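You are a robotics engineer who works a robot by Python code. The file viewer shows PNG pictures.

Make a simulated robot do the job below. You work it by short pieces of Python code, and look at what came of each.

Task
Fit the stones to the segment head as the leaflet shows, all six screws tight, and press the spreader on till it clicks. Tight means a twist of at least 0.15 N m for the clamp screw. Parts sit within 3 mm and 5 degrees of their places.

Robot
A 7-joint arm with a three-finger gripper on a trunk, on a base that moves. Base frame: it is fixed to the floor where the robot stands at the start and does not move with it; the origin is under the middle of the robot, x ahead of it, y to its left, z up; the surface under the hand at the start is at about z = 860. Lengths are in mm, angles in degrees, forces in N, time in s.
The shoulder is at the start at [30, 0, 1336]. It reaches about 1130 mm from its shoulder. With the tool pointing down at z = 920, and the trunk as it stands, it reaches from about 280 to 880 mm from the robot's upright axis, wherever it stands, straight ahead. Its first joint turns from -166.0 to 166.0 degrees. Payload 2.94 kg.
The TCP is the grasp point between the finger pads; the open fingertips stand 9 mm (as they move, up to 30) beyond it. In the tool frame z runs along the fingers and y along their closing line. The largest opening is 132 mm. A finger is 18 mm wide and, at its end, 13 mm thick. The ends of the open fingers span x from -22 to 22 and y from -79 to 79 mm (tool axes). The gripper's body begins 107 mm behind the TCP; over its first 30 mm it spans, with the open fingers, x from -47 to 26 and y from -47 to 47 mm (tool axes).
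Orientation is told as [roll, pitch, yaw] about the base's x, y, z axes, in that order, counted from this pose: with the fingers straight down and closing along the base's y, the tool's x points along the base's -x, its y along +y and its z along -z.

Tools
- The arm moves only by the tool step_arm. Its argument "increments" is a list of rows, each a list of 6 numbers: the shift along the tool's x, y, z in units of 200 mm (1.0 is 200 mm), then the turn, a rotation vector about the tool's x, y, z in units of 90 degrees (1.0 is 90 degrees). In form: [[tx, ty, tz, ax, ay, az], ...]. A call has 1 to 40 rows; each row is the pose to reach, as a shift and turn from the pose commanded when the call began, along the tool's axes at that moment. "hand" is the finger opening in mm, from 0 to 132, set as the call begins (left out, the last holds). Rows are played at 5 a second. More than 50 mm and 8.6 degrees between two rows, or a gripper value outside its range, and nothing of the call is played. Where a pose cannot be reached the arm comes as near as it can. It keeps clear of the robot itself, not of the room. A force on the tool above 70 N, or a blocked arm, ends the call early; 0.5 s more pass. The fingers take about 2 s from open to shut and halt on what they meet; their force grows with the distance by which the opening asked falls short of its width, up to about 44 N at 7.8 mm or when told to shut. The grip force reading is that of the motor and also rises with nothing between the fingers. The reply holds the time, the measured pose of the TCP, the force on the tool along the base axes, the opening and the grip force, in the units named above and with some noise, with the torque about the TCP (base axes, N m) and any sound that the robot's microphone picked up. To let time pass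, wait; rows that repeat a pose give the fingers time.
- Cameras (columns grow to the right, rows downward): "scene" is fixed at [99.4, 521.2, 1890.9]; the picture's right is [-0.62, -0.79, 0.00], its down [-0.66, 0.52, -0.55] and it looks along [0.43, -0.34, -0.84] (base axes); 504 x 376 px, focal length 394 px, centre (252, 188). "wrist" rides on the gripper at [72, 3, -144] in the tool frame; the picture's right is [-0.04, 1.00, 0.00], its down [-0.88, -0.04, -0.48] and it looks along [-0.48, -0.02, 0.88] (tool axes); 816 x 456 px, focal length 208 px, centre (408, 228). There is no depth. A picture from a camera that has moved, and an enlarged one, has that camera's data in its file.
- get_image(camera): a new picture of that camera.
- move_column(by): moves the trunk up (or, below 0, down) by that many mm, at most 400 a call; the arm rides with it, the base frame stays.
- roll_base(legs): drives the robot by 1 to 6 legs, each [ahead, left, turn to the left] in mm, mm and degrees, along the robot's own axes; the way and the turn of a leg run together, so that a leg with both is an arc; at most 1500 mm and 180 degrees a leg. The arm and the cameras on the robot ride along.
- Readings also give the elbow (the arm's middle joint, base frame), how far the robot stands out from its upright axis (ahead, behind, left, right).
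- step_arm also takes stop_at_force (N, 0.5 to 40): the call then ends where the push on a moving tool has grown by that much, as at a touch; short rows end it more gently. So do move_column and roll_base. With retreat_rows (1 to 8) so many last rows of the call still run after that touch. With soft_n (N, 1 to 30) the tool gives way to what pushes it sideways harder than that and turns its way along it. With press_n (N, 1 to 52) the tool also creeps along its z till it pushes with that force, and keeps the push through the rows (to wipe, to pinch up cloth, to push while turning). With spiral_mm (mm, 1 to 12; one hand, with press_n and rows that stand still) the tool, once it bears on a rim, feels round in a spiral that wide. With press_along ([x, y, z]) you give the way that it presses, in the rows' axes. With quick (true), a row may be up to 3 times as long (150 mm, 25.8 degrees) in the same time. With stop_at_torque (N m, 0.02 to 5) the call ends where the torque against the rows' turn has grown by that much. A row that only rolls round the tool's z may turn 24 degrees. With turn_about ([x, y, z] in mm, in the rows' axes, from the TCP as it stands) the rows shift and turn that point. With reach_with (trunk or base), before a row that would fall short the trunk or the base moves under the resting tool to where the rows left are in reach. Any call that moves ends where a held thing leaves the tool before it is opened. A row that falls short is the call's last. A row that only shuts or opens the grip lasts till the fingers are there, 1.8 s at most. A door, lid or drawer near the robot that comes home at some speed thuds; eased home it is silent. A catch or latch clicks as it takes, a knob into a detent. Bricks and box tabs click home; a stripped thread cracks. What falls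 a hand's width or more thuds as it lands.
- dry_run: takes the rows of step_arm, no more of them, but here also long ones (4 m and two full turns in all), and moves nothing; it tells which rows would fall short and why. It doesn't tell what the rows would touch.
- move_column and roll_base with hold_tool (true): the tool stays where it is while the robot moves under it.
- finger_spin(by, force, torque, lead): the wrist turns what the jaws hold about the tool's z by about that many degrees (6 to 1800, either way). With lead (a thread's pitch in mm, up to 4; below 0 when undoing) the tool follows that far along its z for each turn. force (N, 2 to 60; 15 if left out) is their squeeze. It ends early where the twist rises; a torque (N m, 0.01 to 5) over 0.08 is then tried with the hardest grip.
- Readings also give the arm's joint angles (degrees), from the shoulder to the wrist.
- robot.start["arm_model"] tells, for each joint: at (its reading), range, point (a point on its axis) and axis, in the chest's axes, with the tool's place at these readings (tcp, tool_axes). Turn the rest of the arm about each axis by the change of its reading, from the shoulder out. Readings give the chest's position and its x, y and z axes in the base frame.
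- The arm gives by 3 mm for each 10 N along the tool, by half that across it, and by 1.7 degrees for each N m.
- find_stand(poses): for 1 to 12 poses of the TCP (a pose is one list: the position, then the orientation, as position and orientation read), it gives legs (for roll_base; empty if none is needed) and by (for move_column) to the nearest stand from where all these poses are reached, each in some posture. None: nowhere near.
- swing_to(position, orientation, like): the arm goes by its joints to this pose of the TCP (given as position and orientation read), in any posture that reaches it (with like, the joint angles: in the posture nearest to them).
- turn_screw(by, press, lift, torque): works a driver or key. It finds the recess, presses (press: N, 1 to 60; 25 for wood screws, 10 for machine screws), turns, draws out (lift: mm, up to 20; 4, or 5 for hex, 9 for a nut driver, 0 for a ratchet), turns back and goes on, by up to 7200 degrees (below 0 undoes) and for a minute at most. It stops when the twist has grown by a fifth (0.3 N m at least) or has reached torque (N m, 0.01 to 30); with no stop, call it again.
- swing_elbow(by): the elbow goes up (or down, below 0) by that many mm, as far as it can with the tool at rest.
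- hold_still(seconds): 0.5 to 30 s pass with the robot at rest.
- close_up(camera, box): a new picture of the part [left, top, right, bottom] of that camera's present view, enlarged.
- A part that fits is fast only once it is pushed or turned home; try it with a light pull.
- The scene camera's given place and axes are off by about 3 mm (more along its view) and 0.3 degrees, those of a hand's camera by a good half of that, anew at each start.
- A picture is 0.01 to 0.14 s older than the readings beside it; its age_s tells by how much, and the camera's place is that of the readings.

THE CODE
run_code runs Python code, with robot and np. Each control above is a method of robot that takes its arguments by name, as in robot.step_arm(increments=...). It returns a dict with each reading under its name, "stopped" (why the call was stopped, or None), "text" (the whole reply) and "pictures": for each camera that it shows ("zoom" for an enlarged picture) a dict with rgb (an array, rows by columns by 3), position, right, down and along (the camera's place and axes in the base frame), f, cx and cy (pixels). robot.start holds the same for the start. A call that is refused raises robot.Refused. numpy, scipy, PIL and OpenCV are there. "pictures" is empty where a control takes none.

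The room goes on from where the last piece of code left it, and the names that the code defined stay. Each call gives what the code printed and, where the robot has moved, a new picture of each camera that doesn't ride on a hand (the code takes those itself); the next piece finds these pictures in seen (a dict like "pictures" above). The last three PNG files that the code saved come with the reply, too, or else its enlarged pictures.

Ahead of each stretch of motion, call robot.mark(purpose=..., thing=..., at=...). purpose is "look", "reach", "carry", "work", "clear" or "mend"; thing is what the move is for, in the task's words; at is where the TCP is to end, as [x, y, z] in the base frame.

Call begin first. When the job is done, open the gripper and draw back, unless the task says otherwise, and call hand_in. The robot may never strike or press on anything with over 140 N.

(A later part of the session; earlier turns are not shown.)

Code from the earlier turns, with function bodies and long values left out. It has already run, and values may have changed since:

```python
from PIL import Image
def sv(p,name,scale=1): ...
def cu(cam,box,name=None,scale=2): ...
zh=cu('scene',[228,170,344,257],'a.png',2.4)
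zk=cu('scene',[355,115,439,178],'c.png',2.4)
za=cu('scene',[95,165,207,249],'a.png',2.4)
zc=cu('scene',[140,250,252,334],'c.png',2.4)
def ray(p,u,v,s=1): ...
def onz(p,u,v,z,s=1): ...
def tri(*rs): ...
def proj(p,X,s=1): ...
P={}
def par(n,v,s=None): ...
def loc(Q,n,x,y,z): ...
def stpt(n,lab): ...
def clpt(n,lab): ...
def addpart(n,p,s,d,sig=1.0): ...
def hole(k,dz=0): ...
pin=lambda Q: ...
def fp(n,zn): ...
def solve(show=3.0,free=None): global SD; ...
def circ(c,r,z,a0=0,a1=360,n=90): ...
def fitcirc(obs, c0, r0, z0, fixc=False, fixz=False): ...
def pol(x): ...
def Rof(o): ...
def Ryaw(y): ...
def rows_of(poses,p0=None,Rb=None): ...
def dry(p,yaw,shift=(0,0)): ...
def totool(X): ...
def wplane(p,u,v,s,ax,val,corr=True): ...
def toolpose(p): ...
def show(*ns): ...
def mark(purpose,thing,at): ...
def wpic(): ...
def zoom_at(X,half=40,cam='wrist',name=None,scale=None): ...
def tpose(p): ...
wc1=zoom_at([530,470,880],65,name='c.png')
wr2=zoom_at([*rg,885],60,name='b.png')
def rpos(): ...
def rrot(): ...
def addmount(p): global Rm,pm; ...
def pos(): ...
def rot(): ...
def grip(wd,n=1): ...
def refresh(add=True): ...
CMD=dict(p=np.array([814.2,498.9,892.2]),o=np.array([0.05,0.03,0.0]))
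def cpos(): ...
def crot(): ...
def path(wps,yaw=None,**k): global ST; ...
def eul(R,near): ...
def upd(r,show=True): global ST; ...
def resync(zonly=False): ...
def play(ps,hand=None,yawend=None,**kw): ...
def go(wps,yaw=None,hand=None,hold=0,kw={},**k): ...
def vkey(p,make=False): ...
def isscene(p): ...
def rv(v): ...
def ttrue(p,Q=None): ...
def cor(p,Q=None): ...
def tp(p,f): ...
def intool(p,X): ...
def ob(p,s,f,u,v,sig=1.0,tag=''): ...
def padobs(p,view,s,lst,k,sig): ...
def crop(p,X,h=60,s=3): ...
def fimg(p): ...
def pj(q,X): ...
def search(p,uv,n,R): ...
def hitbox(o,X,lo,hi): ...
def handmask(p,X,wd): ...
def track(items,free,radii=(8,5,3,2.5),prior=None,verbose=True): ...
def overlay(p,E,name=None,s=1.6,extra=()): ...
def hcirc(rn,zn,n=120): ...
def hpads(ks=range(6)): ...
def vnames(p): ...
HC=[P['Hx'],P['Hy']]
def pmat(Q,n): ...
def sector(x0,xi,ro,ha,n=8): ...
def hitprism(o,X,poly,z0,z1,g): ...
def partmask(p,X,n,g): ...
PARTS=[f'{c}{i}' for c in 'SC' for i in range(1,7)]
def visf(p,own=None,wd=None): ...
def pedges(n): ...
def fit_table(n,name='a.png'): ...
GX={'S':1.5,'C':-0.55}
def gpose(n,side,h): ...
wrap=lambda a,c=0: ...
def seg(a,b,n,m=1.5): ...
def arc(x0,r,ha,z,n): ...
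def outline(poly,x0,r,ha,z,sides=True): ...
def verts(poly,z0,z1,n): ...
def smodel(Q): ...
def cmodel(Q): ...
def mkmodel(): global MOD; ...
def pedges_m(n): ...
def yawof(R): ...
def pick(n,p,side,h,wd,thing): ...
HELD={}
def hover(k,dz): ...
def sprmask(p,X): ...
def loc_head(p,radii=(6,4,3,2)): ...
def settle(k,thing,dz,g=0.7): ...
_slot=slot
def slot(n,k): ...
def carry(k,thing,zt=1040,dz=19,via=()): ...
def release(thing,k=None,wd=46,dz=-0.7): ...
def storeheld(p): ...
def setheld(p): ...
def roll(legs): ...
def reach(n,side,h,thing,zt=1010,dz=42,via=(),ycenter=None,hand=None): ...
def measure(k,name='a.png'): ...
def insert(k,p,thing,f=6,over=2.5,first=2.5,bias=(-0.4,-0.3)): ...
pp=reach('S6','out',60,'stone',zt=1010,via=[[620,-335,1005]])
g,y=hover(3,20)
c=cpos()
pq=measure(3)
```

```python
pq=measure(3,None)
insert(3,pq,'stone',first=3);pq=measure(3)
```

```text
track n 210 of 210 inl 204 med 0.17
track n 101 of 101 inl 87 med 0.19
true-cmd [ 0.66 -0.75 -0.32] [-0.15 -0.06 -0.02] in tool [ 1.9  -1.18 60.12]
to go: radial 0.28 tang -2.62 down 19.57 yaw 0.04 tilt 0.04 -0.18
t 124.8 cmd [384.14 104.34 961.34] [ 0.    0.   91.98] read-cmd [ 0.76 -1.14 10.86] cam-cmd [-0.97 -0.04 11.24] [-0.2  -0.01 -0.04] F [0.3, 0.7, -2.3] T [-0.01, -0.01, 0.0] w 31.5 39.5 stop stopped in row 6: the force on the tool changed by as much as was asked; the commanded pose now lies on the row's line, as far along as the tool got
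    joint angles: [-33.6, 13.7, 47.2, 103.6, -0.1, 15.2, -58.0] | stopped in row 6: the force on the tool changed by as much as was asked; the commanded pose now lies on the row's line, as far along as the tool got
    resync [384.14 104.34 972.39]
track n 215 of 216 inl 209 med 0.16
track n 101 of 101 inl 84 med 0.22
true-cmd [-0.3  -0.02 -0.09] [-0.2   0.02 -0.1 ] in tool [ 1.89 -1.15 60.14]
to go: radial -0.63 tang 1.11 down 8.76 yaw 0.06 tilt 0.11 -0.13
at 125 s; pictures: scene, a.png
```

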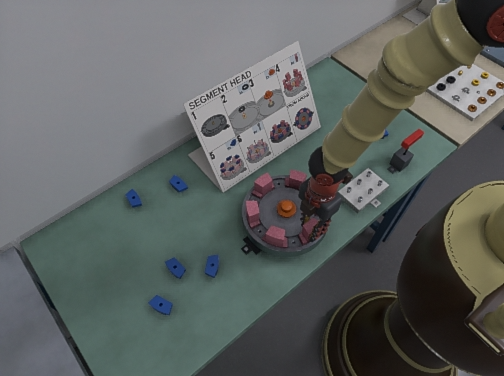

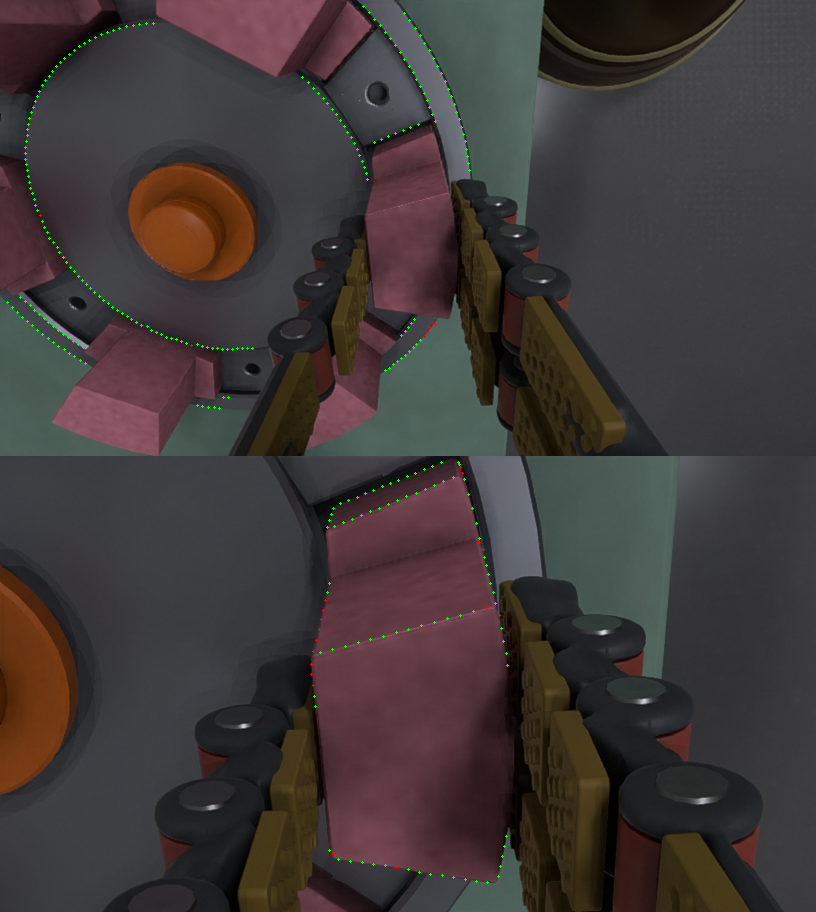

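```python
def reinsert(k,thing,g=0.9,f=6,up=0.4):
    n=HELD['n'];t,a=slot(n,k);tt,_=pmat(P,n);d=t-tt;d[:2]*=g;c=cpos();tg=c+d;mark('mend',thing,tg)
    R=Ryaw(CMD['o'][2]+g*wrap(a-P[n+'a']));ps=[(np.array([tg[0],tg[1],c[2]+up]),R)]*2
    m=int(np.ceil((-d[2]+2)/3));ps+=[(np.array([tg[0],tg[1],z]),R) for z in np.linspace(c[2],tg[2]-2,m+1)[1:]]
    return play(ps,stop_at_force=f)
reinsert(3,'stone');pq=measure(3)
```

```text
t 126.6 cmd [384.74 103.36 961.63] [ 0.    0.   92.03] read-cmd [-0.04 -1.06  2.37] cam-cmd [-0.72 -2.17  2.18] [ 0.01  0.03 -0.2 ] F [-1.2, 0.2, 0.0] T [0.0, 0.07, -0.02] w 31.5 39.2 stop stopped in row 6: the force on the tool changed by as much as was asked; the commanded pose now lies on the row's line, as far along as the tool got
    joint angles: [-33.3, 14.8, 47.6, 102.8, 0.1, 14.5, -58.5] | stopped in row 6: the force on the tool changed by as much as was asked; the commanded pose now lies on the row's line, as far along as the tool got
    resync [384.74 103.36 963.91]
track n 208 of 208 inl 201 med 0.15
track n 93 of 101 inl 71 med 0.26
true-cmd [ 0.16 -0.58 -0.25] [-0.07 -0.04 -0.11] in tool [ 1.87 -1.12 60.17]
to go: radial 0.22 tang -0.38 down 0.08 yaw -0.02 tilt 0.02 -0.27
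at 127 s; pictures: scene, a.png
```

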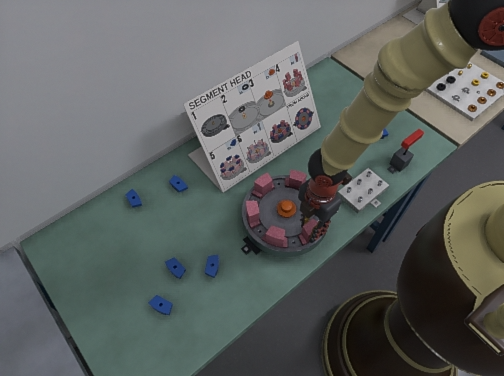

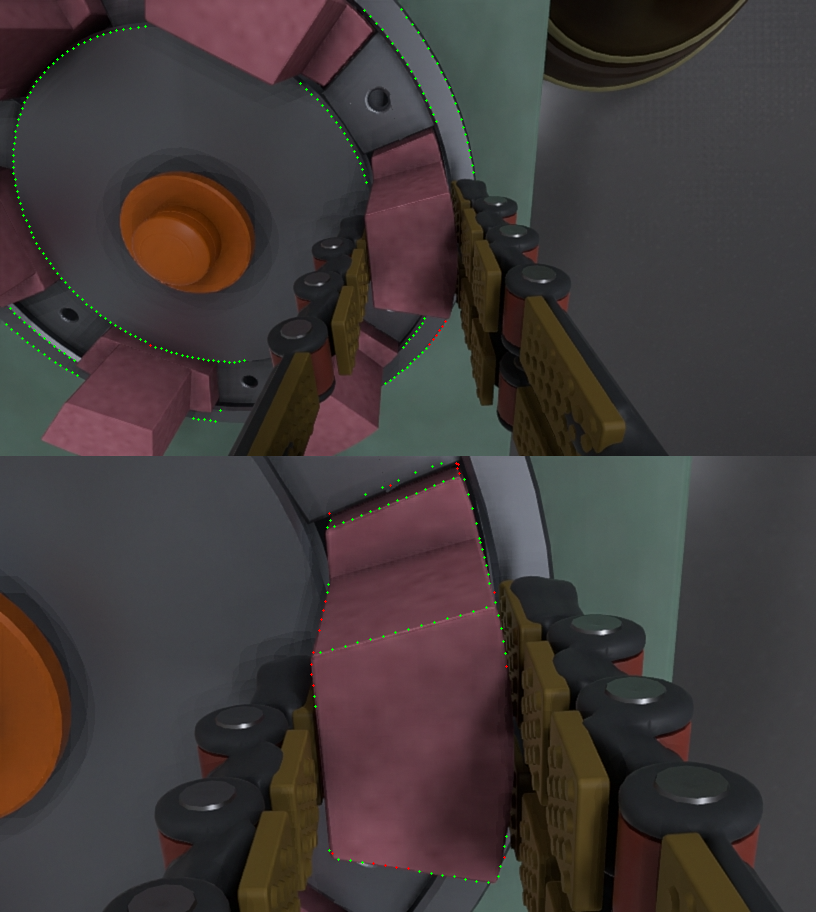

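```python
release('stone',3,dz=0)
pp=reach('C6','out',37,'clamp',zt=1010,dz=28)
```

```text
t 128.2 cmd [384.74 103.36 963.91] [ 0.    0.   92.03] read-cmd [ 1.36  0.74 -0.91] cam-cmd [-0.7  -0.33  0.05] [ 0.08 -0.02 -0.18] F [0.0, -0.4, -0.4] T [0.04, 0.02, -0.01] w 45.9 0.0 stop None
    mean force: [-0.35, -0.03, 0.03] | joint angles: [-33.4, 14.9, 47.5, 102.7, 0.1, 14.6, -58.3]
t 132.7 cmd [ 535.98 -355.16  925.87] [ 0.    0.   53.87] read-cmd [ 1.12 -0.44 -2.17] cam-cmd [-0.95  0.71 -2.2 ] [ 0.05 -0.18  0.08] F [0.1, -0.1, -0.5] T [-0.01, 0.04, -0.01] w 45.9 0.0 stop None
    joint angles: [24.0, 31.4, 41.2, 83.8, 0.6, 23.3, -78.3]
track n 122 of 122 inl 94 med 0.34
C6 [ 534.99 -355.27  862.89] 143.75 in tool [ 0.88 -0.52 60.76]
at 133 s; pictures: scene, a.png
```

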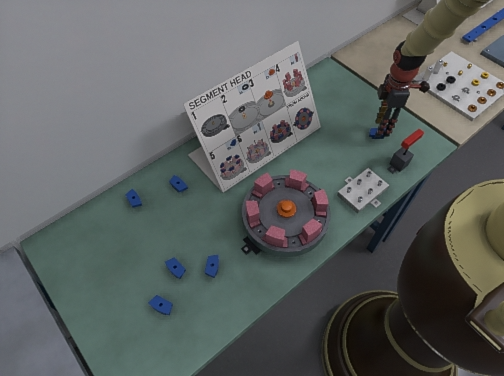

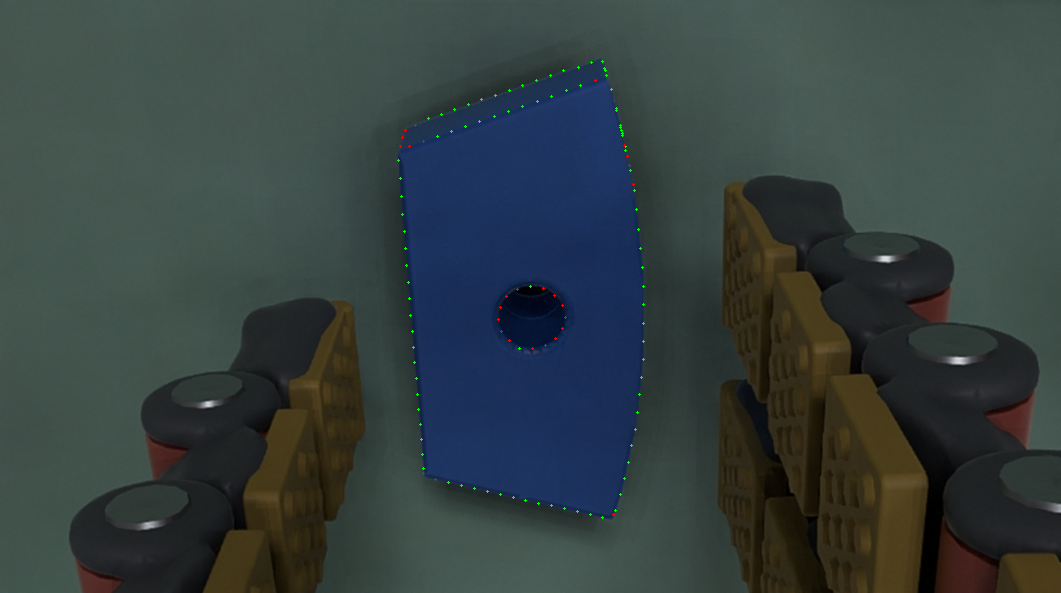

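```python
PARTS0=list(PARTS)
it=[(pp,pedges_m('C6'),visf(pp,'C6'))]+[(p,pedges_m(n),visf(p,n)) for p,n in ((zc,'C3'),(zc,'C4'),(zc,'C5'),(za,'C1'),(za,'C2'))]
for n,src,p in (('CA','C6',zk),('CB','C4',wc1),('CC','C3',wc1),('CD','C5',wc1),('CE','C1',wr2)):
    for k in 'xya': P[n+k]=P[src+k]
    PARTS.append(n)
    def vis(X,p=p,n=n): return ~partmask(p,X,n,-0.25)&(True if isscene(p) else ~handmask(p,X,56 if p is wr2 else 132))
    it.append((p,pedges_m(n),vis));PARTS.pop()
fr=['m_cro','m_cht','m_chb','m_ch','m_cl','m_cxi','m_chr','C6z']+[n+k for n in ('C1','C2','C3','C4','C5','C6','CA','CB','CC','CD','CE') for k in 'xya']
E=track(it,fr,radii=(4,3,2.5,2));mkmodel();show('m_c','C6');print(intool(pp,pmat(P,'C6')[0]))
Image.fromarray(np.vstack([overlay(pp,E,None,1),overlay(wc1,E,None,1)])).save('a.png')
zh2=cu('scene',[228,163,344,250],'b.png',2.2)
```

```text
track n 1747 of 1755 inl 1558 med 0.24
{'C6x': (535.28, 0.07), 'C6y': (-354.85, 0.08), 'C6a': (143.76, 0.08), 'm_cro': (112.33, 0.06), 'm_cht': (16.43, 0.02), 'm_chb': (10.57, 0.07), 'm_ch': (20.42, 0.07), 'm_cl': (8.47, 0.09), 'm_cxi': (-16.39, 0.06), 'm_chr': (4.52, 0.04), 'C6z': (861.02, 0.24)}
[ 0.37 -0.51 62.64]
at 133 s; pictures: a.png, b.png
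```

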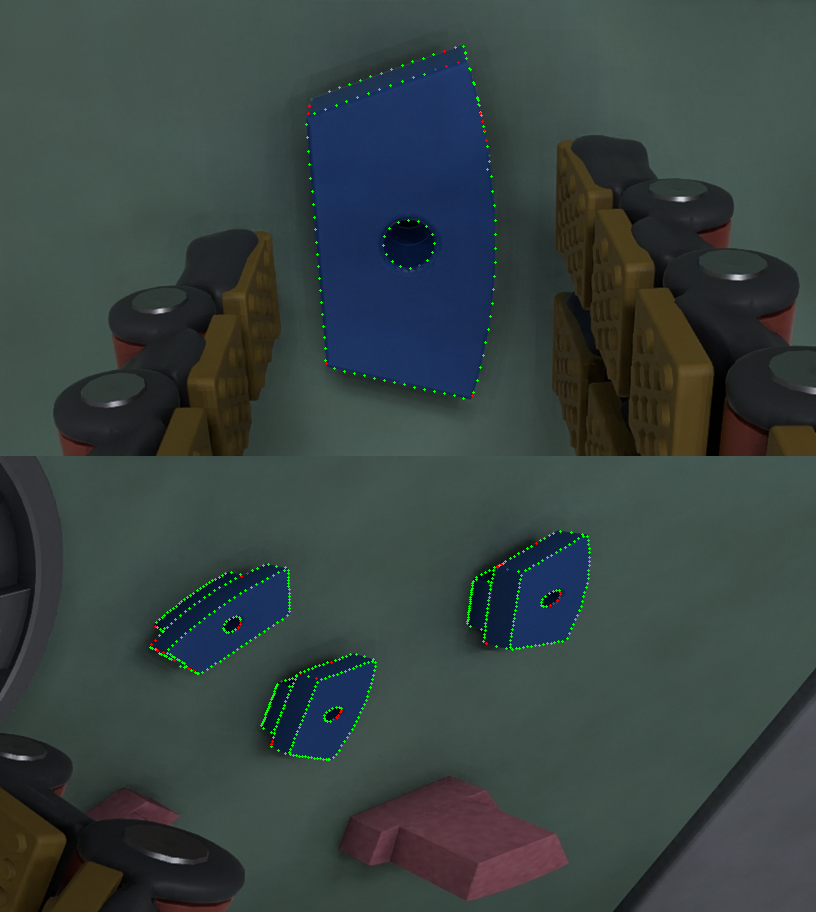

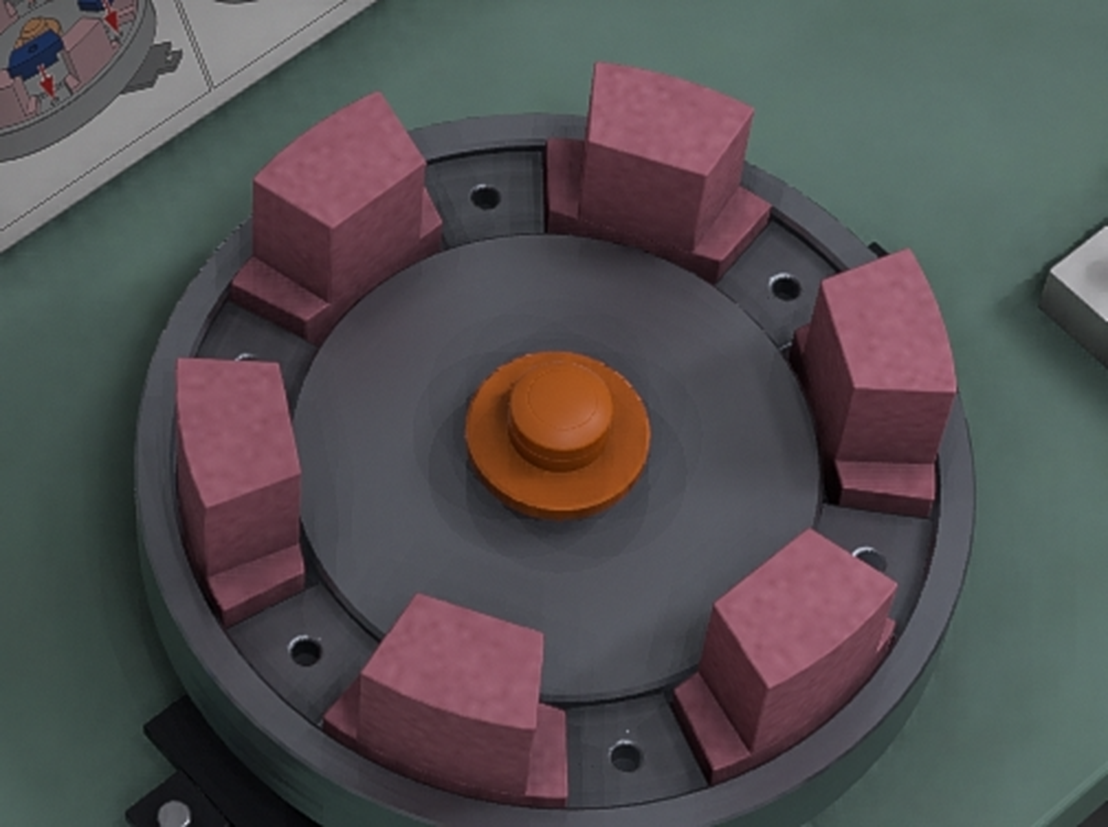

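```python
keep={n:P[n] for n in P if n[:2] in ('sp','sr')}
E=track([(zh,hcirc('hro','hzo'),None),(zh,hcirc('hrp','hzp'),None),(zh,hcirc('hri','hzi'),None),(zh,hpads(),None)],['sp0','sp1','sr2'],radii=(3,2,2))
show('sp','sr')
SK={'S2':0,'S1':1,'S3':2,'S6':3,'S5':4,'S4':5}
def headhide(p,X):
    o=cor(p)['position'];zz=P['Hz']+5.6;t=(zz-X[:,2])/(o[2]-X[:,2]);Y=X+(o-X)*t[:,None];r=np.linalg.norm(Y[:,:2]-HC,axis=1)
    return (X[:,2]<P['Hz']+0.5)|((t>0)&((r<81)|(r>112)))
def svis(p,n):
    v=visf(p,n);return lambda X:v(X)&~headhide(p,X)&~sprmask(p,X)
def off(n,k):
    t,a=slot(n,k);u=np.array([np.cos(np.radians(a)),np.sin(np.radians(a)),0]);d=pmat(P,n)[0]-t
    return '%s k%d radial %.2f tang %.2f z %.2f yaw %.2f'%(n,k,d@u,d@np.cross([0,0,1],u),d[2],wrap(P[n+'a']-a))
E=track([(zh2,pedges(n),svis(zh2,n)) for n in SK],[n+k for n in SK for k in 'xya'],radii=(3,2,2))
for n,k in SK.items(): print(off(n,k))
overlay(zh2,E,'a.png',2)
```

```text
track n 429 of 444 inl 418 med 0.16
{'sp0': (0.82, 0.07), 'sr0': (-0.01, 0.0), 'sp1': (-0.88, 0.09), 'sr1': (-0.16, 0.0), 'sp2': (3.96, 0.0), 'sr2': (-0.01, 0.05)}
track n 723 of 723 inl 699 med 0.11
S2 k0 radial -0.01 tang 0.41 z 0.00 yaw 0.25
S1 k1 radial -0.08 tang 0.42 z 0.05 yaw -0.60
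S3 k2 radial 0.59 tang 0.93 z 0.00 yaw -0.10
S6 k3 radial -0.26 tang -0.17 z 0.00 yaw -0.25
S5 k4 radial -0.45 tang -0.16 z 0.00 yaw 0.25
S4 k5 radial -0.81 tang -0.56 z 0.00 yaw -0.50
at 133 s; pictures: a.png
```

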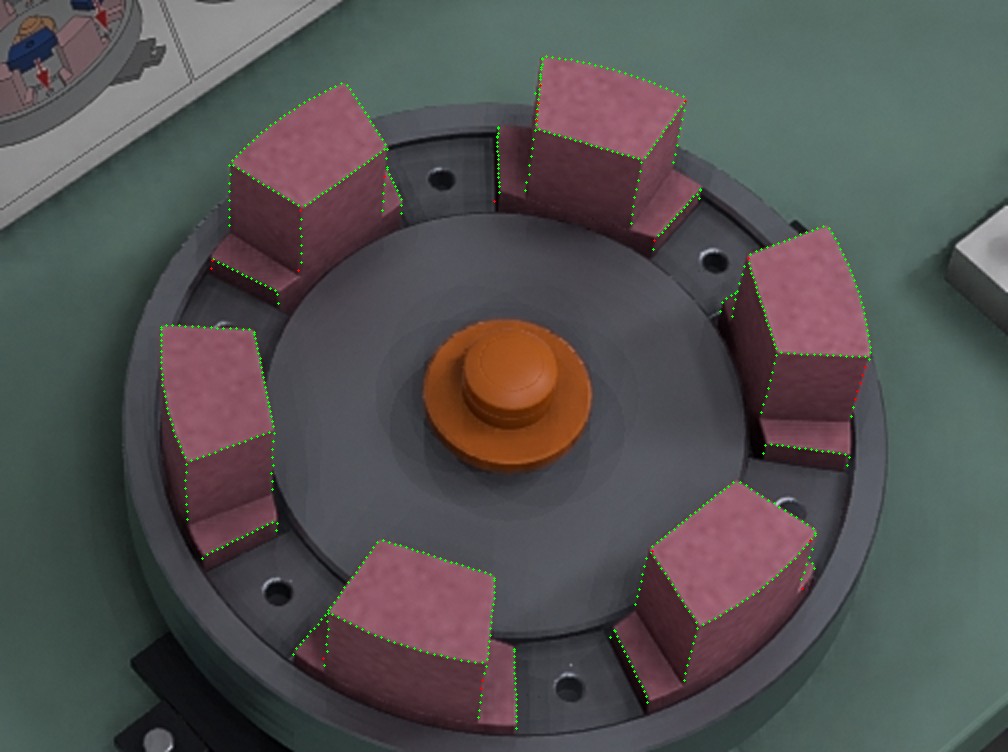

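```python
GX['C']=-0.55;CZ=1.9;AIM={k:0. for k in range(6)}
KS={k:n for n,k in SK.items()}
def slot(n,k):
    t,a=_slot(n,k)
    if n[0]=='S': t[2]=P['Hz']-8.6
    else: t[2]=P['Hz']+CZ;t+=AIM[k]*np.array([-np.sin(np.radians(a)),np.cos(np.radians(a)),0])
    return t,a
def toff(n,k):
    t,a=slot(n,k);return (pmat(P,n)[0]-t)@[-np.sin(np.radians(a)),np.cos(np.radians(a)),0]
def aim(k):
    t1,t2=toff(KS[(k-1)%6],(k-1)%6),toff(KS[k],k);AIM[k]=float(np.clip((t1+t2)/2,-0.3,0.3));print('stones tang %.2f %.2f aim %.2f'%(t1,t2,AIM[k]))
def hholes(r=3.95,dz=-0.9):
    a=np.linspace(0,2*np.pi,12,endpoint=False);U=np.stack([np.cos(a),np.sin(a),0*a],1);T=np.stack([-np.sin(a),np.cos(a),0*a],1)
    return lambda Q:(np.vstack([hole(k,dz)(Q)+r*U for k in range(6)]),np.vstack([T]*6))
def loc_head(p,radii=(6,4,3,2)):
    vn=vnames(p)
    if HELD and HELD['n'][0] in 'SC': setheld(p)
    v0=visf(p);vis=lambda X:v0(X)&~sprmask(p,X)
    it=[(p,hcirc('hro','hzo',120),vis),(p,hcirc('hrp','hzp',180),vis),(p,hcirc('hri','hzi',240),vis),(p,hholes(),vis)]+[(p,pedges(n),svis(p,n)) for n in SK]
    track(it,vn,radii=radii[:2],verbose=False)
    fr=[n+k for n in SK for k in 'xya']
    return track(it,vn+fr,radii=radii[2:],prior={n:(P[n],0.07) for n in fr})
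pick('C6',pp,'out',37,22,'clamp');aim(3)
pq=carry(3,'clamp',zt=1020,dz=47)
```

```text
grasp shift [  0.7   -0.73 -25.64] -0.19
t 133.7 cmd [ 536.68 -355.89  900.22] [ 0.    0.   53.68] read-cmd [ 0.82 -0.21 -0.72] cam-cmd [-1.03  0.38 -1.04] [ 0.16 -0.04  0.35] F [-0.2, -0.4, 0.3] T [0.01, 0.03, 0.01] w 45.9 0.1 stop None
    joint angles: [24.1, 34.4, 41.6, 81.9, 0.6, 21.9, -78.5]
t 135.1 cmd [ 536.68 -355.89  900.22] [ 0.    0.   53.68] read-cmd [-0.58 -0.31 -0.32] cam-cmd [-0.36  1.41 -0.82] [ 0.08 -0.21 -0.21] F [1.0, 0.1, -0.5] T [-0.01, -0.03, 0.01] w 31.4 41.4 stop None
    mean force: [0.16, -0.15, 0.31] | joint angles: [24.1, 34.3, 41.7, 81.9, 0.7, 21.9, -78.0]
stones tang 0.93 -0.17 aim 0.30
t 140.0 cmd [395.35 149.7  997.9 ] [ 0.    0.   61.94] read-cmd [ 0.45 -1.1   0.4 ] cam-cmd [ 0.12 -0.87 -0.88] [-0.19 -0.19  0.  ] F [-0.2, 0.0, -2.0] T [-0.01, 0.02, 0.0] w 31.4 40.9 stop None
    joint angles: [-37.5, 14.0, 44.3, 100.5, -0.2, 20.6, -24.1]
track n 611 of 612 inl 547 med 0.21
track n 94 of 94 inl 73 med 0.35
true-cmd [ 0.44 -0.98  0.03] [-0.16 -0.17 -0.02] in tool [-0.18  1.24 38.78]
to go: radial 0.27 tang -0.37 down 45.25 yaw 0.03 tilt -0.16 -0.50
at 140 s; pictures: scene, a.png
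```

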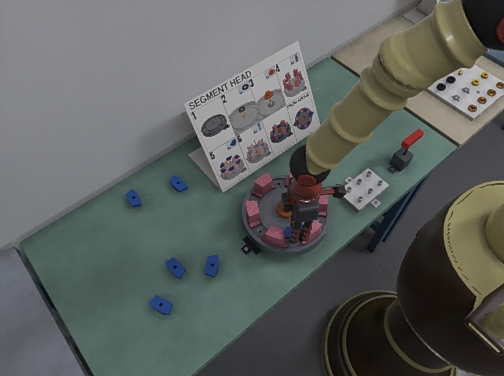

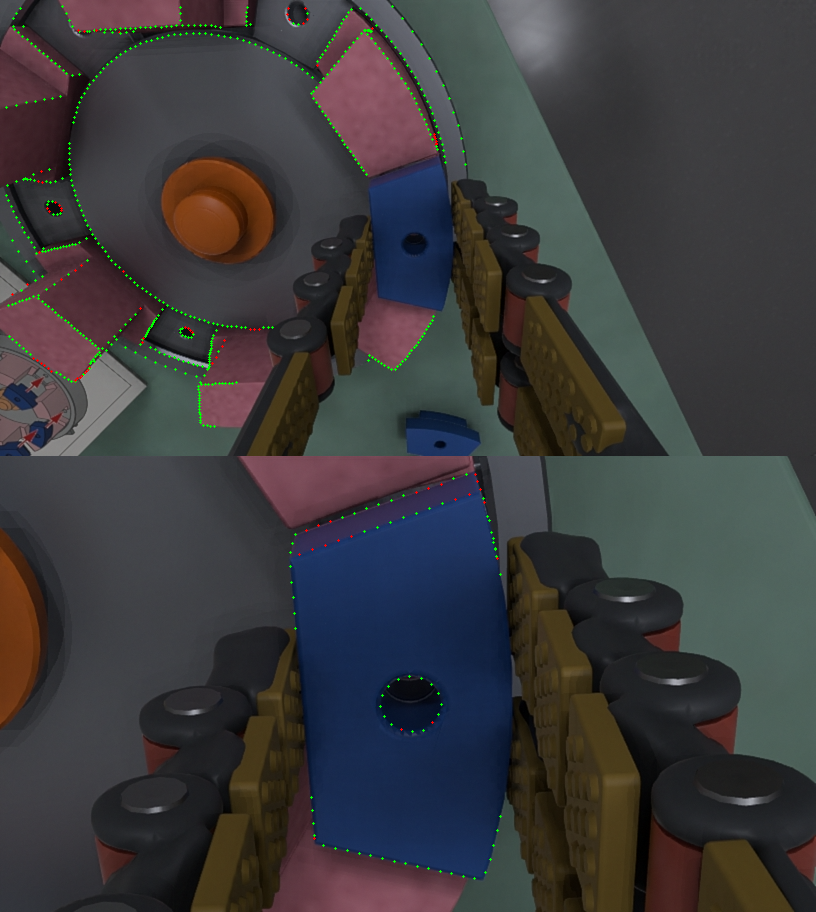

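```python
def lower(k,thing,stop_above,f=4,first=1.0):
    n=HELD['n'];t,a=slot(n,k);tt,_=pmat(P,n);d=t-tt;c=cpos();dy=wrap(a-P[n+'a']);tg=c+d+[0,0,stop_above]
    mark('carry',thing,tg)
    return go([[tg[0],tg[1],c[2]-first],tg],yaw=CMD['o'][2]+dy,rnd=0.7,turn=(0,0.1),vmax=4.8,ease=1.5,hold=1,kw=dict(stop_at_force=f))
lower(3,'clamp',10.5);pq=measure(3)
```

```text
t 142.2 cmd [395.28 150.15 963.15] [ 0.    0.   61.98] read-cmd [ 0.02 -0.25 -2.15] cam-cmd [-0.57 -1.74  0.36] [-0.29 -0.13 -0.03] F [-0.2, -0.9, -2.8] T [0.02, 0.01, -0.02] w 31.4 41.1 stop None
    joint angles: [-37.6, 17.9, 46.0, 98.2, -0.3, 17.4, -23.8]
track n 490 of 495 inl 420 med 0.23
track n 35 of 35 inl 27 med 0.29
true-cmd [-0.17  0.07 -0.56] [-0.25 -0.18 -0.02] in tool [-0.12  1.24 38.8 ]
to go: radial -0.97 tang 0.59 down 9.89 yaw 0.01 tilt -0.17 -0.42
at 142 s; pictures: scene, a.png
```

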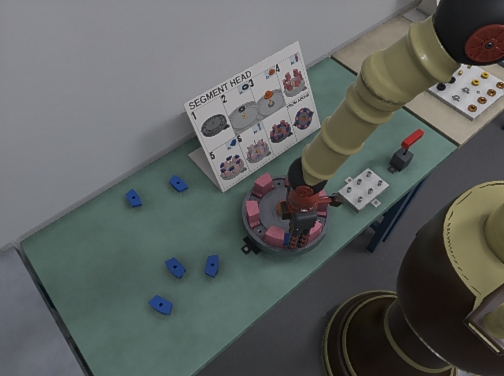

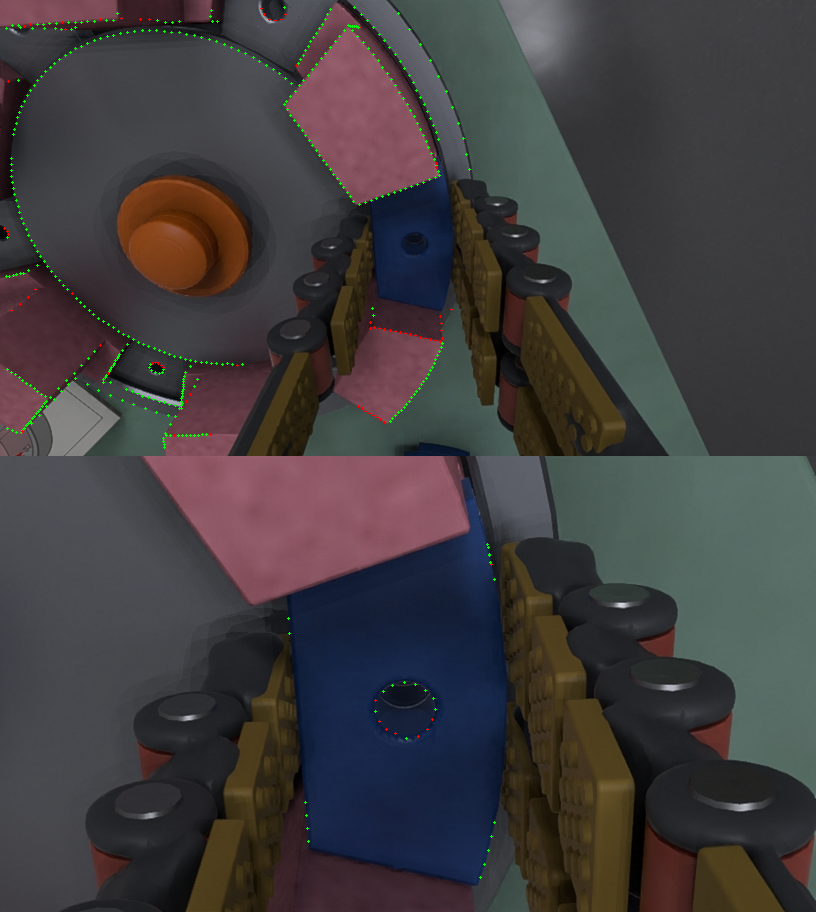

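```python
def refit_nb(k,name=None):
    ph=cu('wrist',[408-134,130,408+134,280]);ns=[KS[(k-1)%6],KS[k]];fr=[n+j for n in ns for j in 'xya']
    E=track([(ph,pedges(n),svis(ph,n)) for n in ns],fr,radii=(4,3,2),prior={n:(P[n],0.4) for n in fr},verbose=False)
    for n in ns: print(off(n,SK[n]))
    if name: overlay(ph,E,name,1.3)
refit_nb(3,'a.png');aim(3)
```

```text
S3 k2 radial 0.54 tang 0.09 z 0.00 yaw -0.03
S6 k3 radial -0.24 tang -0.09 z 0.00 yaw -0.20
stones tang 0.09 -0.09 aim -0.00
at 142 s; pictures: a.png
```

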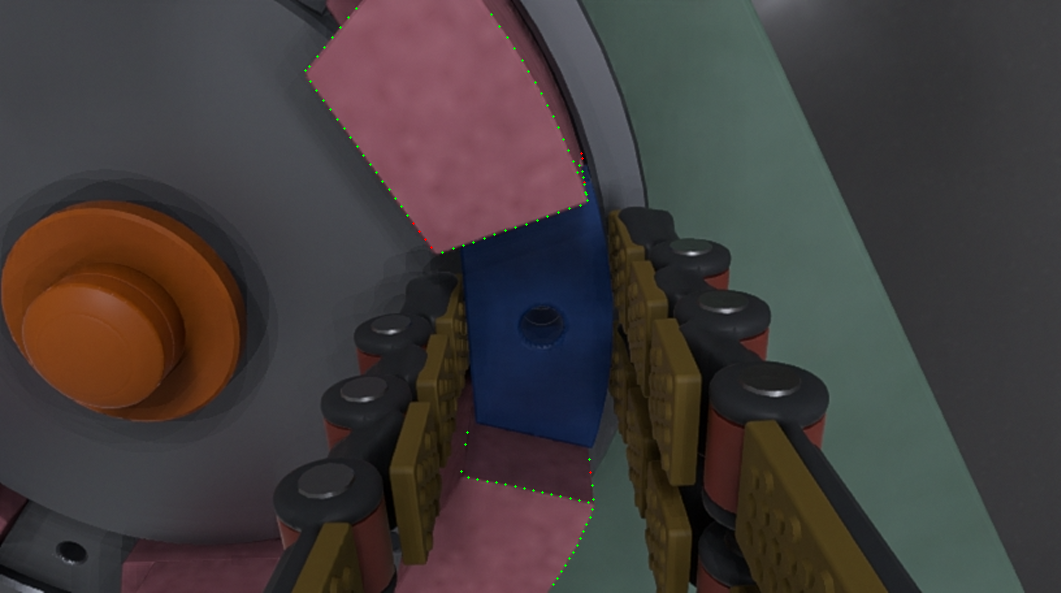

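```python
def seat(k,thing,g=0.85,f=6,purpose='carry'):
    n=HELD['n'];t,a=slot(n,k);tt,_=pmat(P,n);d=t-tt;d[:2]*=g;c=cpos();tg=c+d;mark(purpose,thing,tg)
    R=Ryaw(CMD['o'][2]+g*wrap(a-P[n+'a']));ps=[(np.array([tg[0],tg[1],c[2]-0.3]),R)]
    m=int(np.ceil((-d[2]+2.5)/3));ps+=[(np.array([tg[0],tg[1],z]),R) for z in np.linspace(c[2],tg[2]-2.5,m+1)[1:]]
    return play(ps,stop_at_force=f)
seat(3,'clamp');pq=measure(3)
```

```text
t 144.2 cmd [395.89 149.55 950.76] [ 0.    0.   61.99] read-cmd [ 0.61 -0.05  2.44] cam-cmd [-0.35 -0.41  2.78] [-0.09 -0.17 -0.05] F [0.9, -0.1, -1.1] T [0.01, 0.01, 0.04] w 31.4 41.0 stop stopped in row 6: the force on the tool changed by as much as was asked; the commanded pose now lies on the row's line, as far along as the tool got
    joint angles: [-37.5, 19.1, 46.3, 97.4, -0.2, 16.7, -24.1] | stopped in row 6: the force on the tool changed by as much as was asked; the commanded pose now lies on the row's line, as far along as the tool got
    resync [395.89 149.55 953.37]
track n 434 of 443 inl 391 med 0.18
track n 27 of 27 inl 18 med 0.22
true-cmd [ 0.19  0.54 -0.06] [-0.19 -0.19  0.01] in tool [-0.16  1.22 38.79]
to go: radial -0.07 tang 0.67 down 0.61 yaw -0.05 tilt -0.19 -0.47
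at 144 s; pictures: scene, a.png
```

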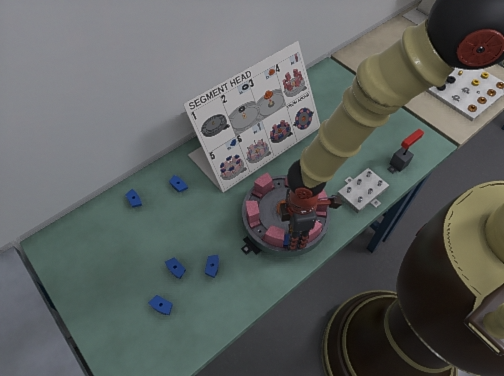

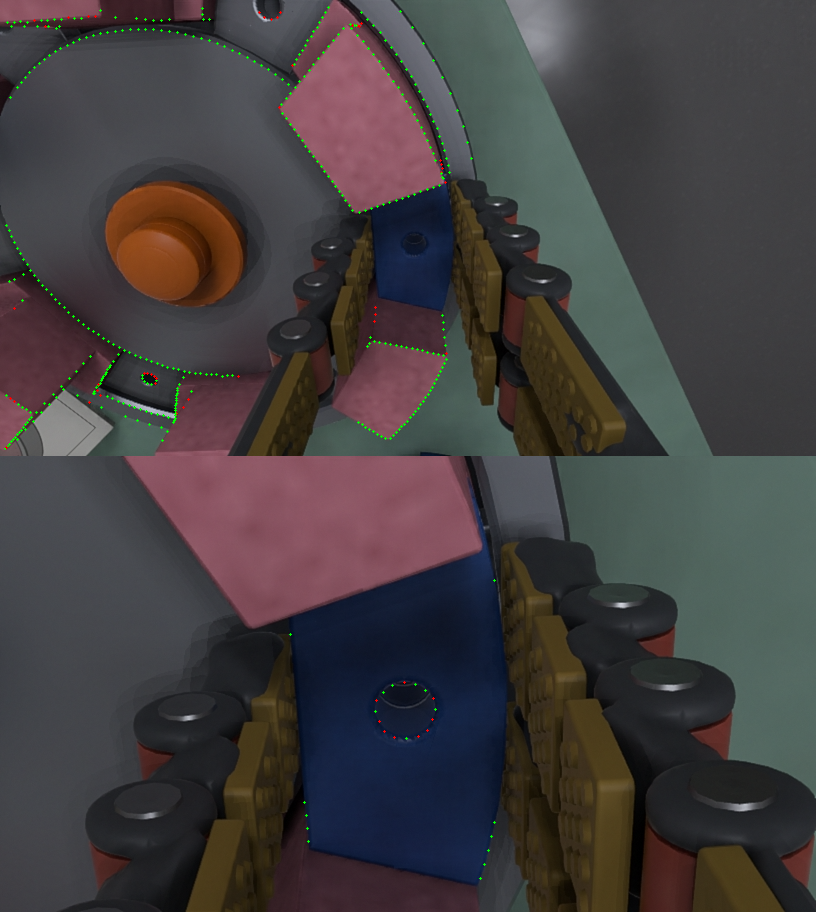

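```python
def release(thing,k,wd=44,dz=-0.5,g=0.65,shift=None):
    n=HELD['n'];d=(slot(n,k)[0]-pmat(P,n)[0])*g;d[2]=dz
    mark('clear',thing,cpos()+[0,0,55])
    if np.linalg.norm(d[:2])>0.25: go([cpos()+d],ease=1,hold=1);d=d*0
    go([cpos()+d+[0,0,0.01]],hand=wd,hold=3,ease=1)
    t,a=slot(n,k)
    for j,v in zip(('x','y','z','a','rx','ry'),(*t,a,0,0)): P[n+j]=float(v)
    HELD.clear()
CK={'C6':3};release('clamp',3)
go([cpos()+[0,0,62]],yaw=CMD['o'][2])
mark('reach','clamp',cpos()+[0,350,0]);roll([[0,350,0]]);CMD['o'][:2]=0
pp=reach('C5','out',37,'clamp',zt=1000,dz=28)
```

```text
t 144.6 cmd [395.73 149.14 952.87] [ 0.    0.   61.99] read-cmd [0.67 0.06 0.33] cam-cmd [-0.2  -0.33  0.67] [-0.1  -0.17 -0.08] F [0.0, 0.6, -1.8] T [0.0, 0.02, 0.02] w 31.4 40.8 stop None
    joint angles: [-37.5, 19.0, 46.4, 97.5, -0.2, 16.7, -24.1]
t 146.2 cmd [395.73 149.14 952.88] [ 0.    0.   61.99] read-cmd [ 1.27 -2.34 -0.98] cam-cmd [-0.67  1.3  -0.2 ] [-0.08 -0.06 -0.05] F [0.7, -0.3, -0.7] T [0.0, 0.02, -0.03] w 44.0 0.2 stop None
    mean force: [0.05, 0.33, -0.23] | joint angles: [-37.5, 19.1, 46.4, 97.4, -0.3, 16.7, -24.0]
t 147.8 cmd [ 395.73  149.14 1014.88] [ 0.    0.   61.99] read-cmd [-0.03 -1.24 -0.78] cam-cmd [-1.09 -0.82  0.26] [-0.08 -0.12  0.04] F [-0.6, -0.4, 0.5] T [-0.01, -0.03, 0.01] w 44.0 0.0 stop None
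    joint angles: [-37.5, 12.2, 43.4, 101.5, -0.2, 22.4, -24.1]
t 150.6 cmd [ 395.73  499.14 1014.88] [ 0.    0.   61.99] read-cmd [-2.63  1.16  1.02] cam-cmd [-2.62  0.84  1.18] [-0.08 -0.22  0.08] F [-0.3, -0.3, -0.1] T [0.01, 0.0, 0.0] w 44.0 0.1 stop None
    joint angles: [-37.3, 12.0, 43.5, 101.7, -0.1, 22.4, -24.3]
[-2.1, 218.6, 0.5] [ 393.11  500.14 1015.98] [-0.04 -0.21 61.98]
t 153.6 cmd [482.07 520.38 925.87] [ 0.    0.   24.81] read-cmd [0.13 2.92 1.33] cam-cmd [-0.7   3.19  1.1 ] [-0.24 -0.2   0.07] F [-0.1, 0.1, 0.1] T [0.01, -0.01, 0.0] w 44.0 0.0 stop None
    joint angles: [-33.7, 30.1, 42.0, 84.9, -0.6, 22.5, 9.7]
track n 129 of 129 inl 103 med 0.3
C5 [482.06 520.56 862.02] 114.93 in tool [ 0.88 -2.76 64.95]
at 154 s; pictures: scene, a.png
```

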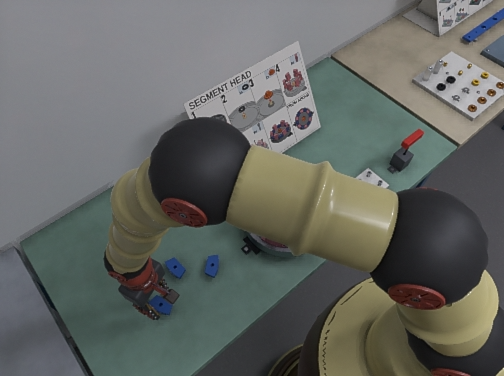

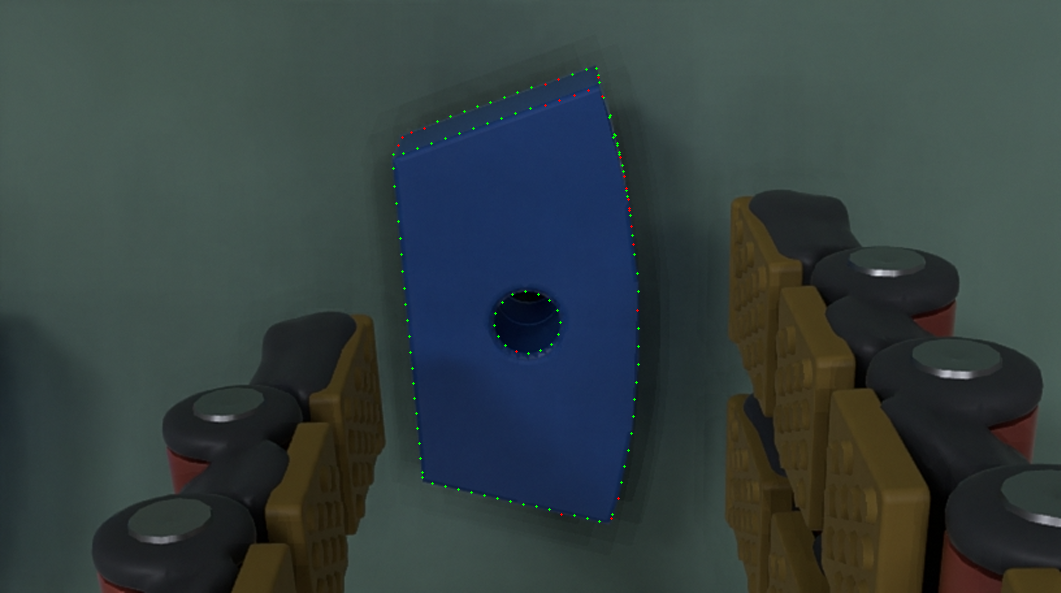

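```python
pick('C5',pp,'out',37,22,'clamp');aim(1)
CMD['o'][:2]=[-0.12,-0.17];CMD['p'][1]+=1.2
pq=carry(1,'clamp',zt=1018,dz=47.5);refit_nb(1);aim(1)
```

```text
grasp shift [  0.92  -3.51 -27.94] 0.05
t 154.8 cmd [482.99 516.86 897.93] [ 0.    0.   24.86] read-cmd [1.81 2.84 0.17] cam-cmd [0.83 3.1  0.5 ] [-0.22 -0.18  0.02] F [0.0, 0.7, 0.5] T [-0.02, -0.01, 0.0] w 44.0 0.0 stop None
    joint angles: [-33.1, 33.3, 42.7, 82.9, -0.7, 20.6, 9.2]
t 156.0 cmd [482.99 516.86 897.93] [ 0.    0.   24.86] read-cmd [2.11 2.94 0.27] cam-cmd [1.09 3.2  0.6 ] [-0.24 -0.11  0.02] F [0.5, 0.2, 0.0] T [0.03, 0.04, 0.0] w 31.3 39.7 stop None
    mean force: [-0.13, -0.05, 0.1] | joint angles: [-33.1, 33.3, 42.6, 82.8, -0.7, 20.8, 9.2]
stones tang 0.33 0.47 aim 0.30
t 160.5 cmd [562.34 155.89 998.4 ] [  0.     0.   -58.06] read-cmd [ 0.56  1.41 -2.3 ] cam-cmd [ 0.42 -1.28 -2.2 ] [-0.2   0.15 -0.  ] F [0.0, -0.3, -2.8] T [-0.01, 0.02, 0.02] w 31.3 39.2 stop None
    joint angles: [7.2, 22.3, 40.1, 89.7, 0.2, 27.8, 51.0]
track n 598 of 608 inl 497 med 0.35
track n 94 of 94 inl 83 med 0.28
true-cmd [-0.12  0.91 -2.1 ] [-0.11  0.04 -0.02] in tool [ 1.28  1.29 37.38]
to go: radial -1.05 tang -2.14 down 45.01 yaw 0.00 tilt -0.29 -0.63
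S2 k0 radial -0.22 tang 0.24 z 0.00 yaw 0.34
S1 k1 radial -0.11 tang 0.26 z 0.05 yaw -0.51
stones tang 0.24 0.26 aim 0.25
at 161 s; pictures: scene, a.png
```

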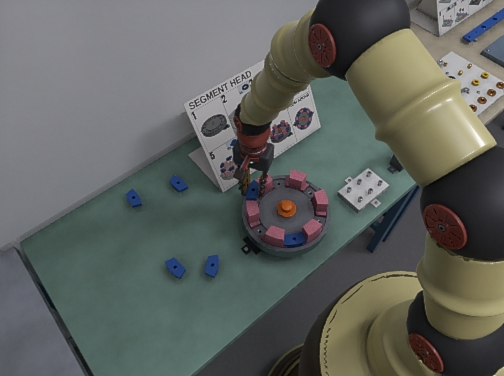

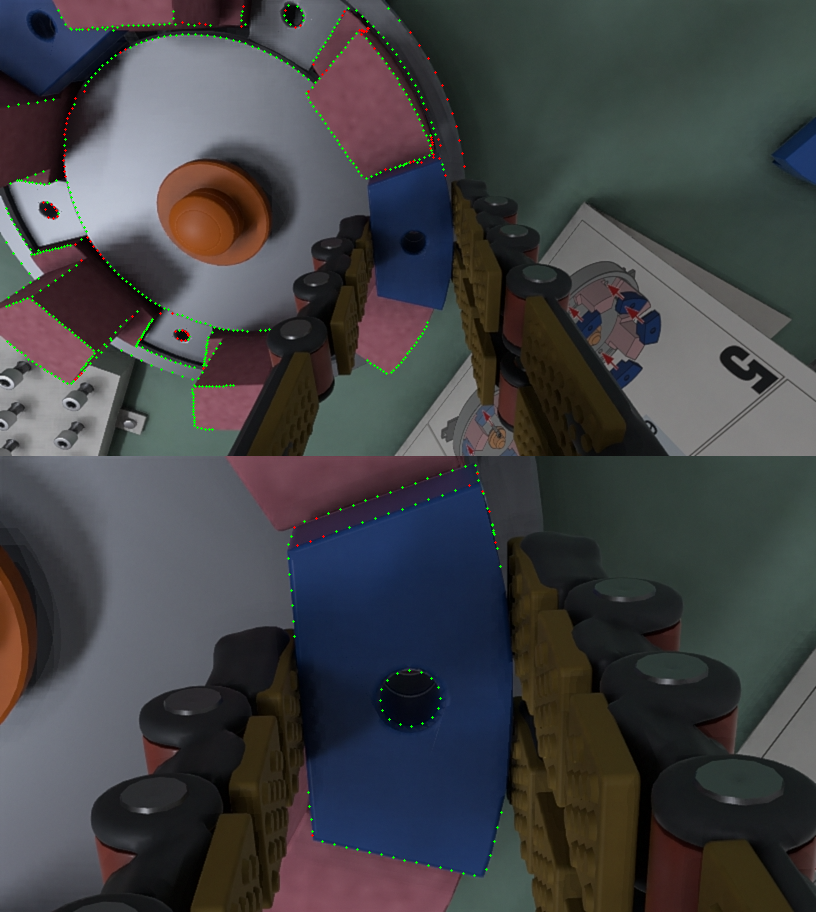

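```python
def lower(k,thing,stop_above,f=4,g=0.85):
    n=HELD['n'];t,a=slot(n,k);tt,_=pmat(P,n);d=t-tt;d[:2]*=g;c=cpos();tg=c+d+[0,0,stop_above];R=Ryaw(CMD['o'][2]+wrap(a-P[n+'a']))
    mark('carry',thing,tg);m=int(np.ceil((c[2]-tg[2])/4.8))
    ps=[(np.array([tg[0],tg[1],z]),R) for z in np.linspace(c[2]-0.5,tg[2],m+1)]
    return play(ps+[ps[-1]],stop_at_force=f)
lower(1,'clamp',11);pq=measure(1,None);refit_nb(1,'a.png');aim(1)
```

```text
t 162.7 cmd [562.56 153.84 964.39] [  0.     0.   -58.05] read-cmd [ 0.54  0.56 -1.49] cam-cmd [ 0.13 -0.56 -1.65] [-0.03  0.11  0.01] F [-0.6, -0.7, -1.6] T [0.01, -0.02, -0.03] w 31.3 39.6 stop None
    joint angles: [7.5, 25.6, 41.2, 87.9, 0.2, 25.2, 50.7]
track n 478 of 494 inl 395 med 0.3
track n 35 of 35 inl 24 med 0.54
true-cmd [-0.14  0.69 -0.57] [-0.03 -0.01 -0.03] in tool [ 1.21  1.24 37.39]
to go: radial -0.03 tang -0.05 down 12.52 yaw -0.05 tilt -0.34 -0.70
S2 k0 radial -0.28 tang 0.21 z 0.00 yaw 0.18
S1 k1 radial -0.03 tang 0.26 z 0.05 yaw -0.39
stones tang 0.21 0.26 aim 0.23
at 163 s; pictures: scene, a.png
```

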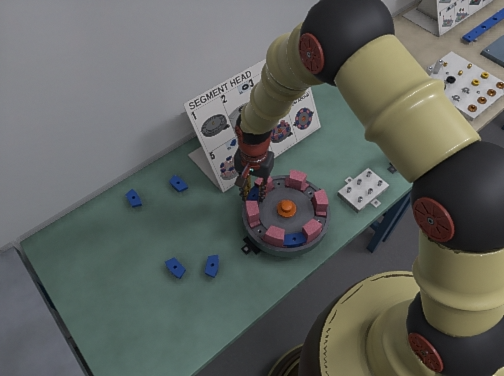

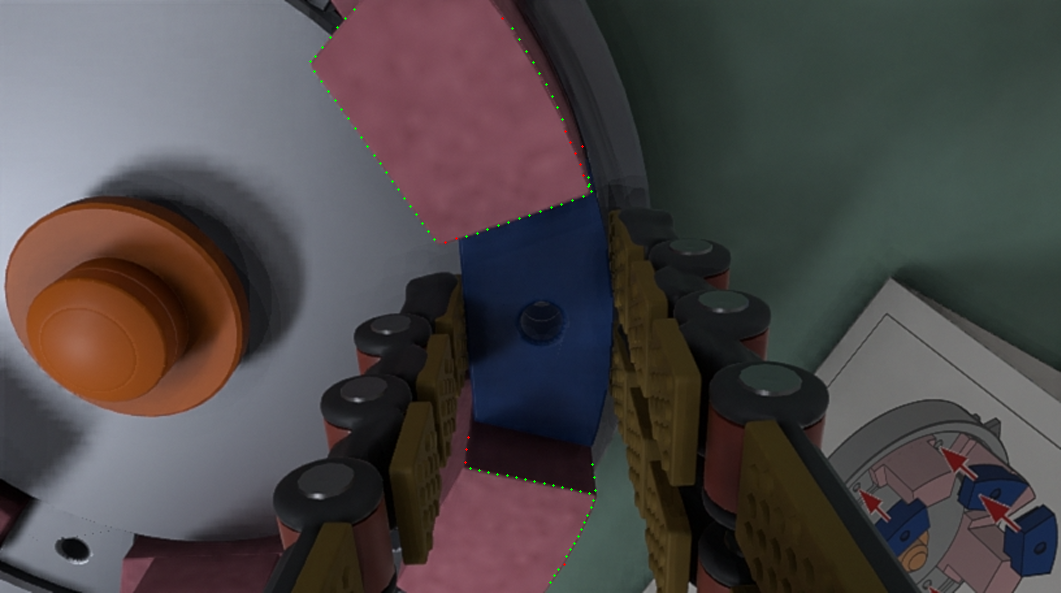

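```python
seat(1,'clamp');pq=measure(1,None)
```

```text
t 164.9 cmd [562.57 153.78 949.37] [  0.    0.  -58.1] read-cmd [0.93 0.92 2.53] cam-cmd [ 0.61 -0.48  2.51] [-0.18  0.17  0.03] F [0.5, 0.3, -0.8] T [-0.02, -0.02, 0.0] w 31.3 39.7 stop stopped in row 7: the force on the tool changed by as much as was asked; the commanded pose now lies on the row's line, as far along as the tool got
    joint angles: [7.5, 27.0, 41.6, 87.1, 0.1, 24.2, 50.8] | stopped in row 7: the force on the tool changed by as much as was asked; the commanded pose now lies on the row's line, as far along as the tool got
    resync [562.57 153.78 951.89]
track n 404 of 420 inl 330 med 0.27
track n 27 of 27 inl 18 med 0.49
true-cmd [-0.11  0.35 -0.39] [-0.08 -0.   -0.03] in tool [ 1.29  1.26 37.37]
to go: radial 0.16 tang 0.20 down 0.23 yaw 0.06 tilt -0.33 -0.66
at 165 s; pictures: scene, 380_zoom.png, 382_zoom.png, 383_zoom.png
```

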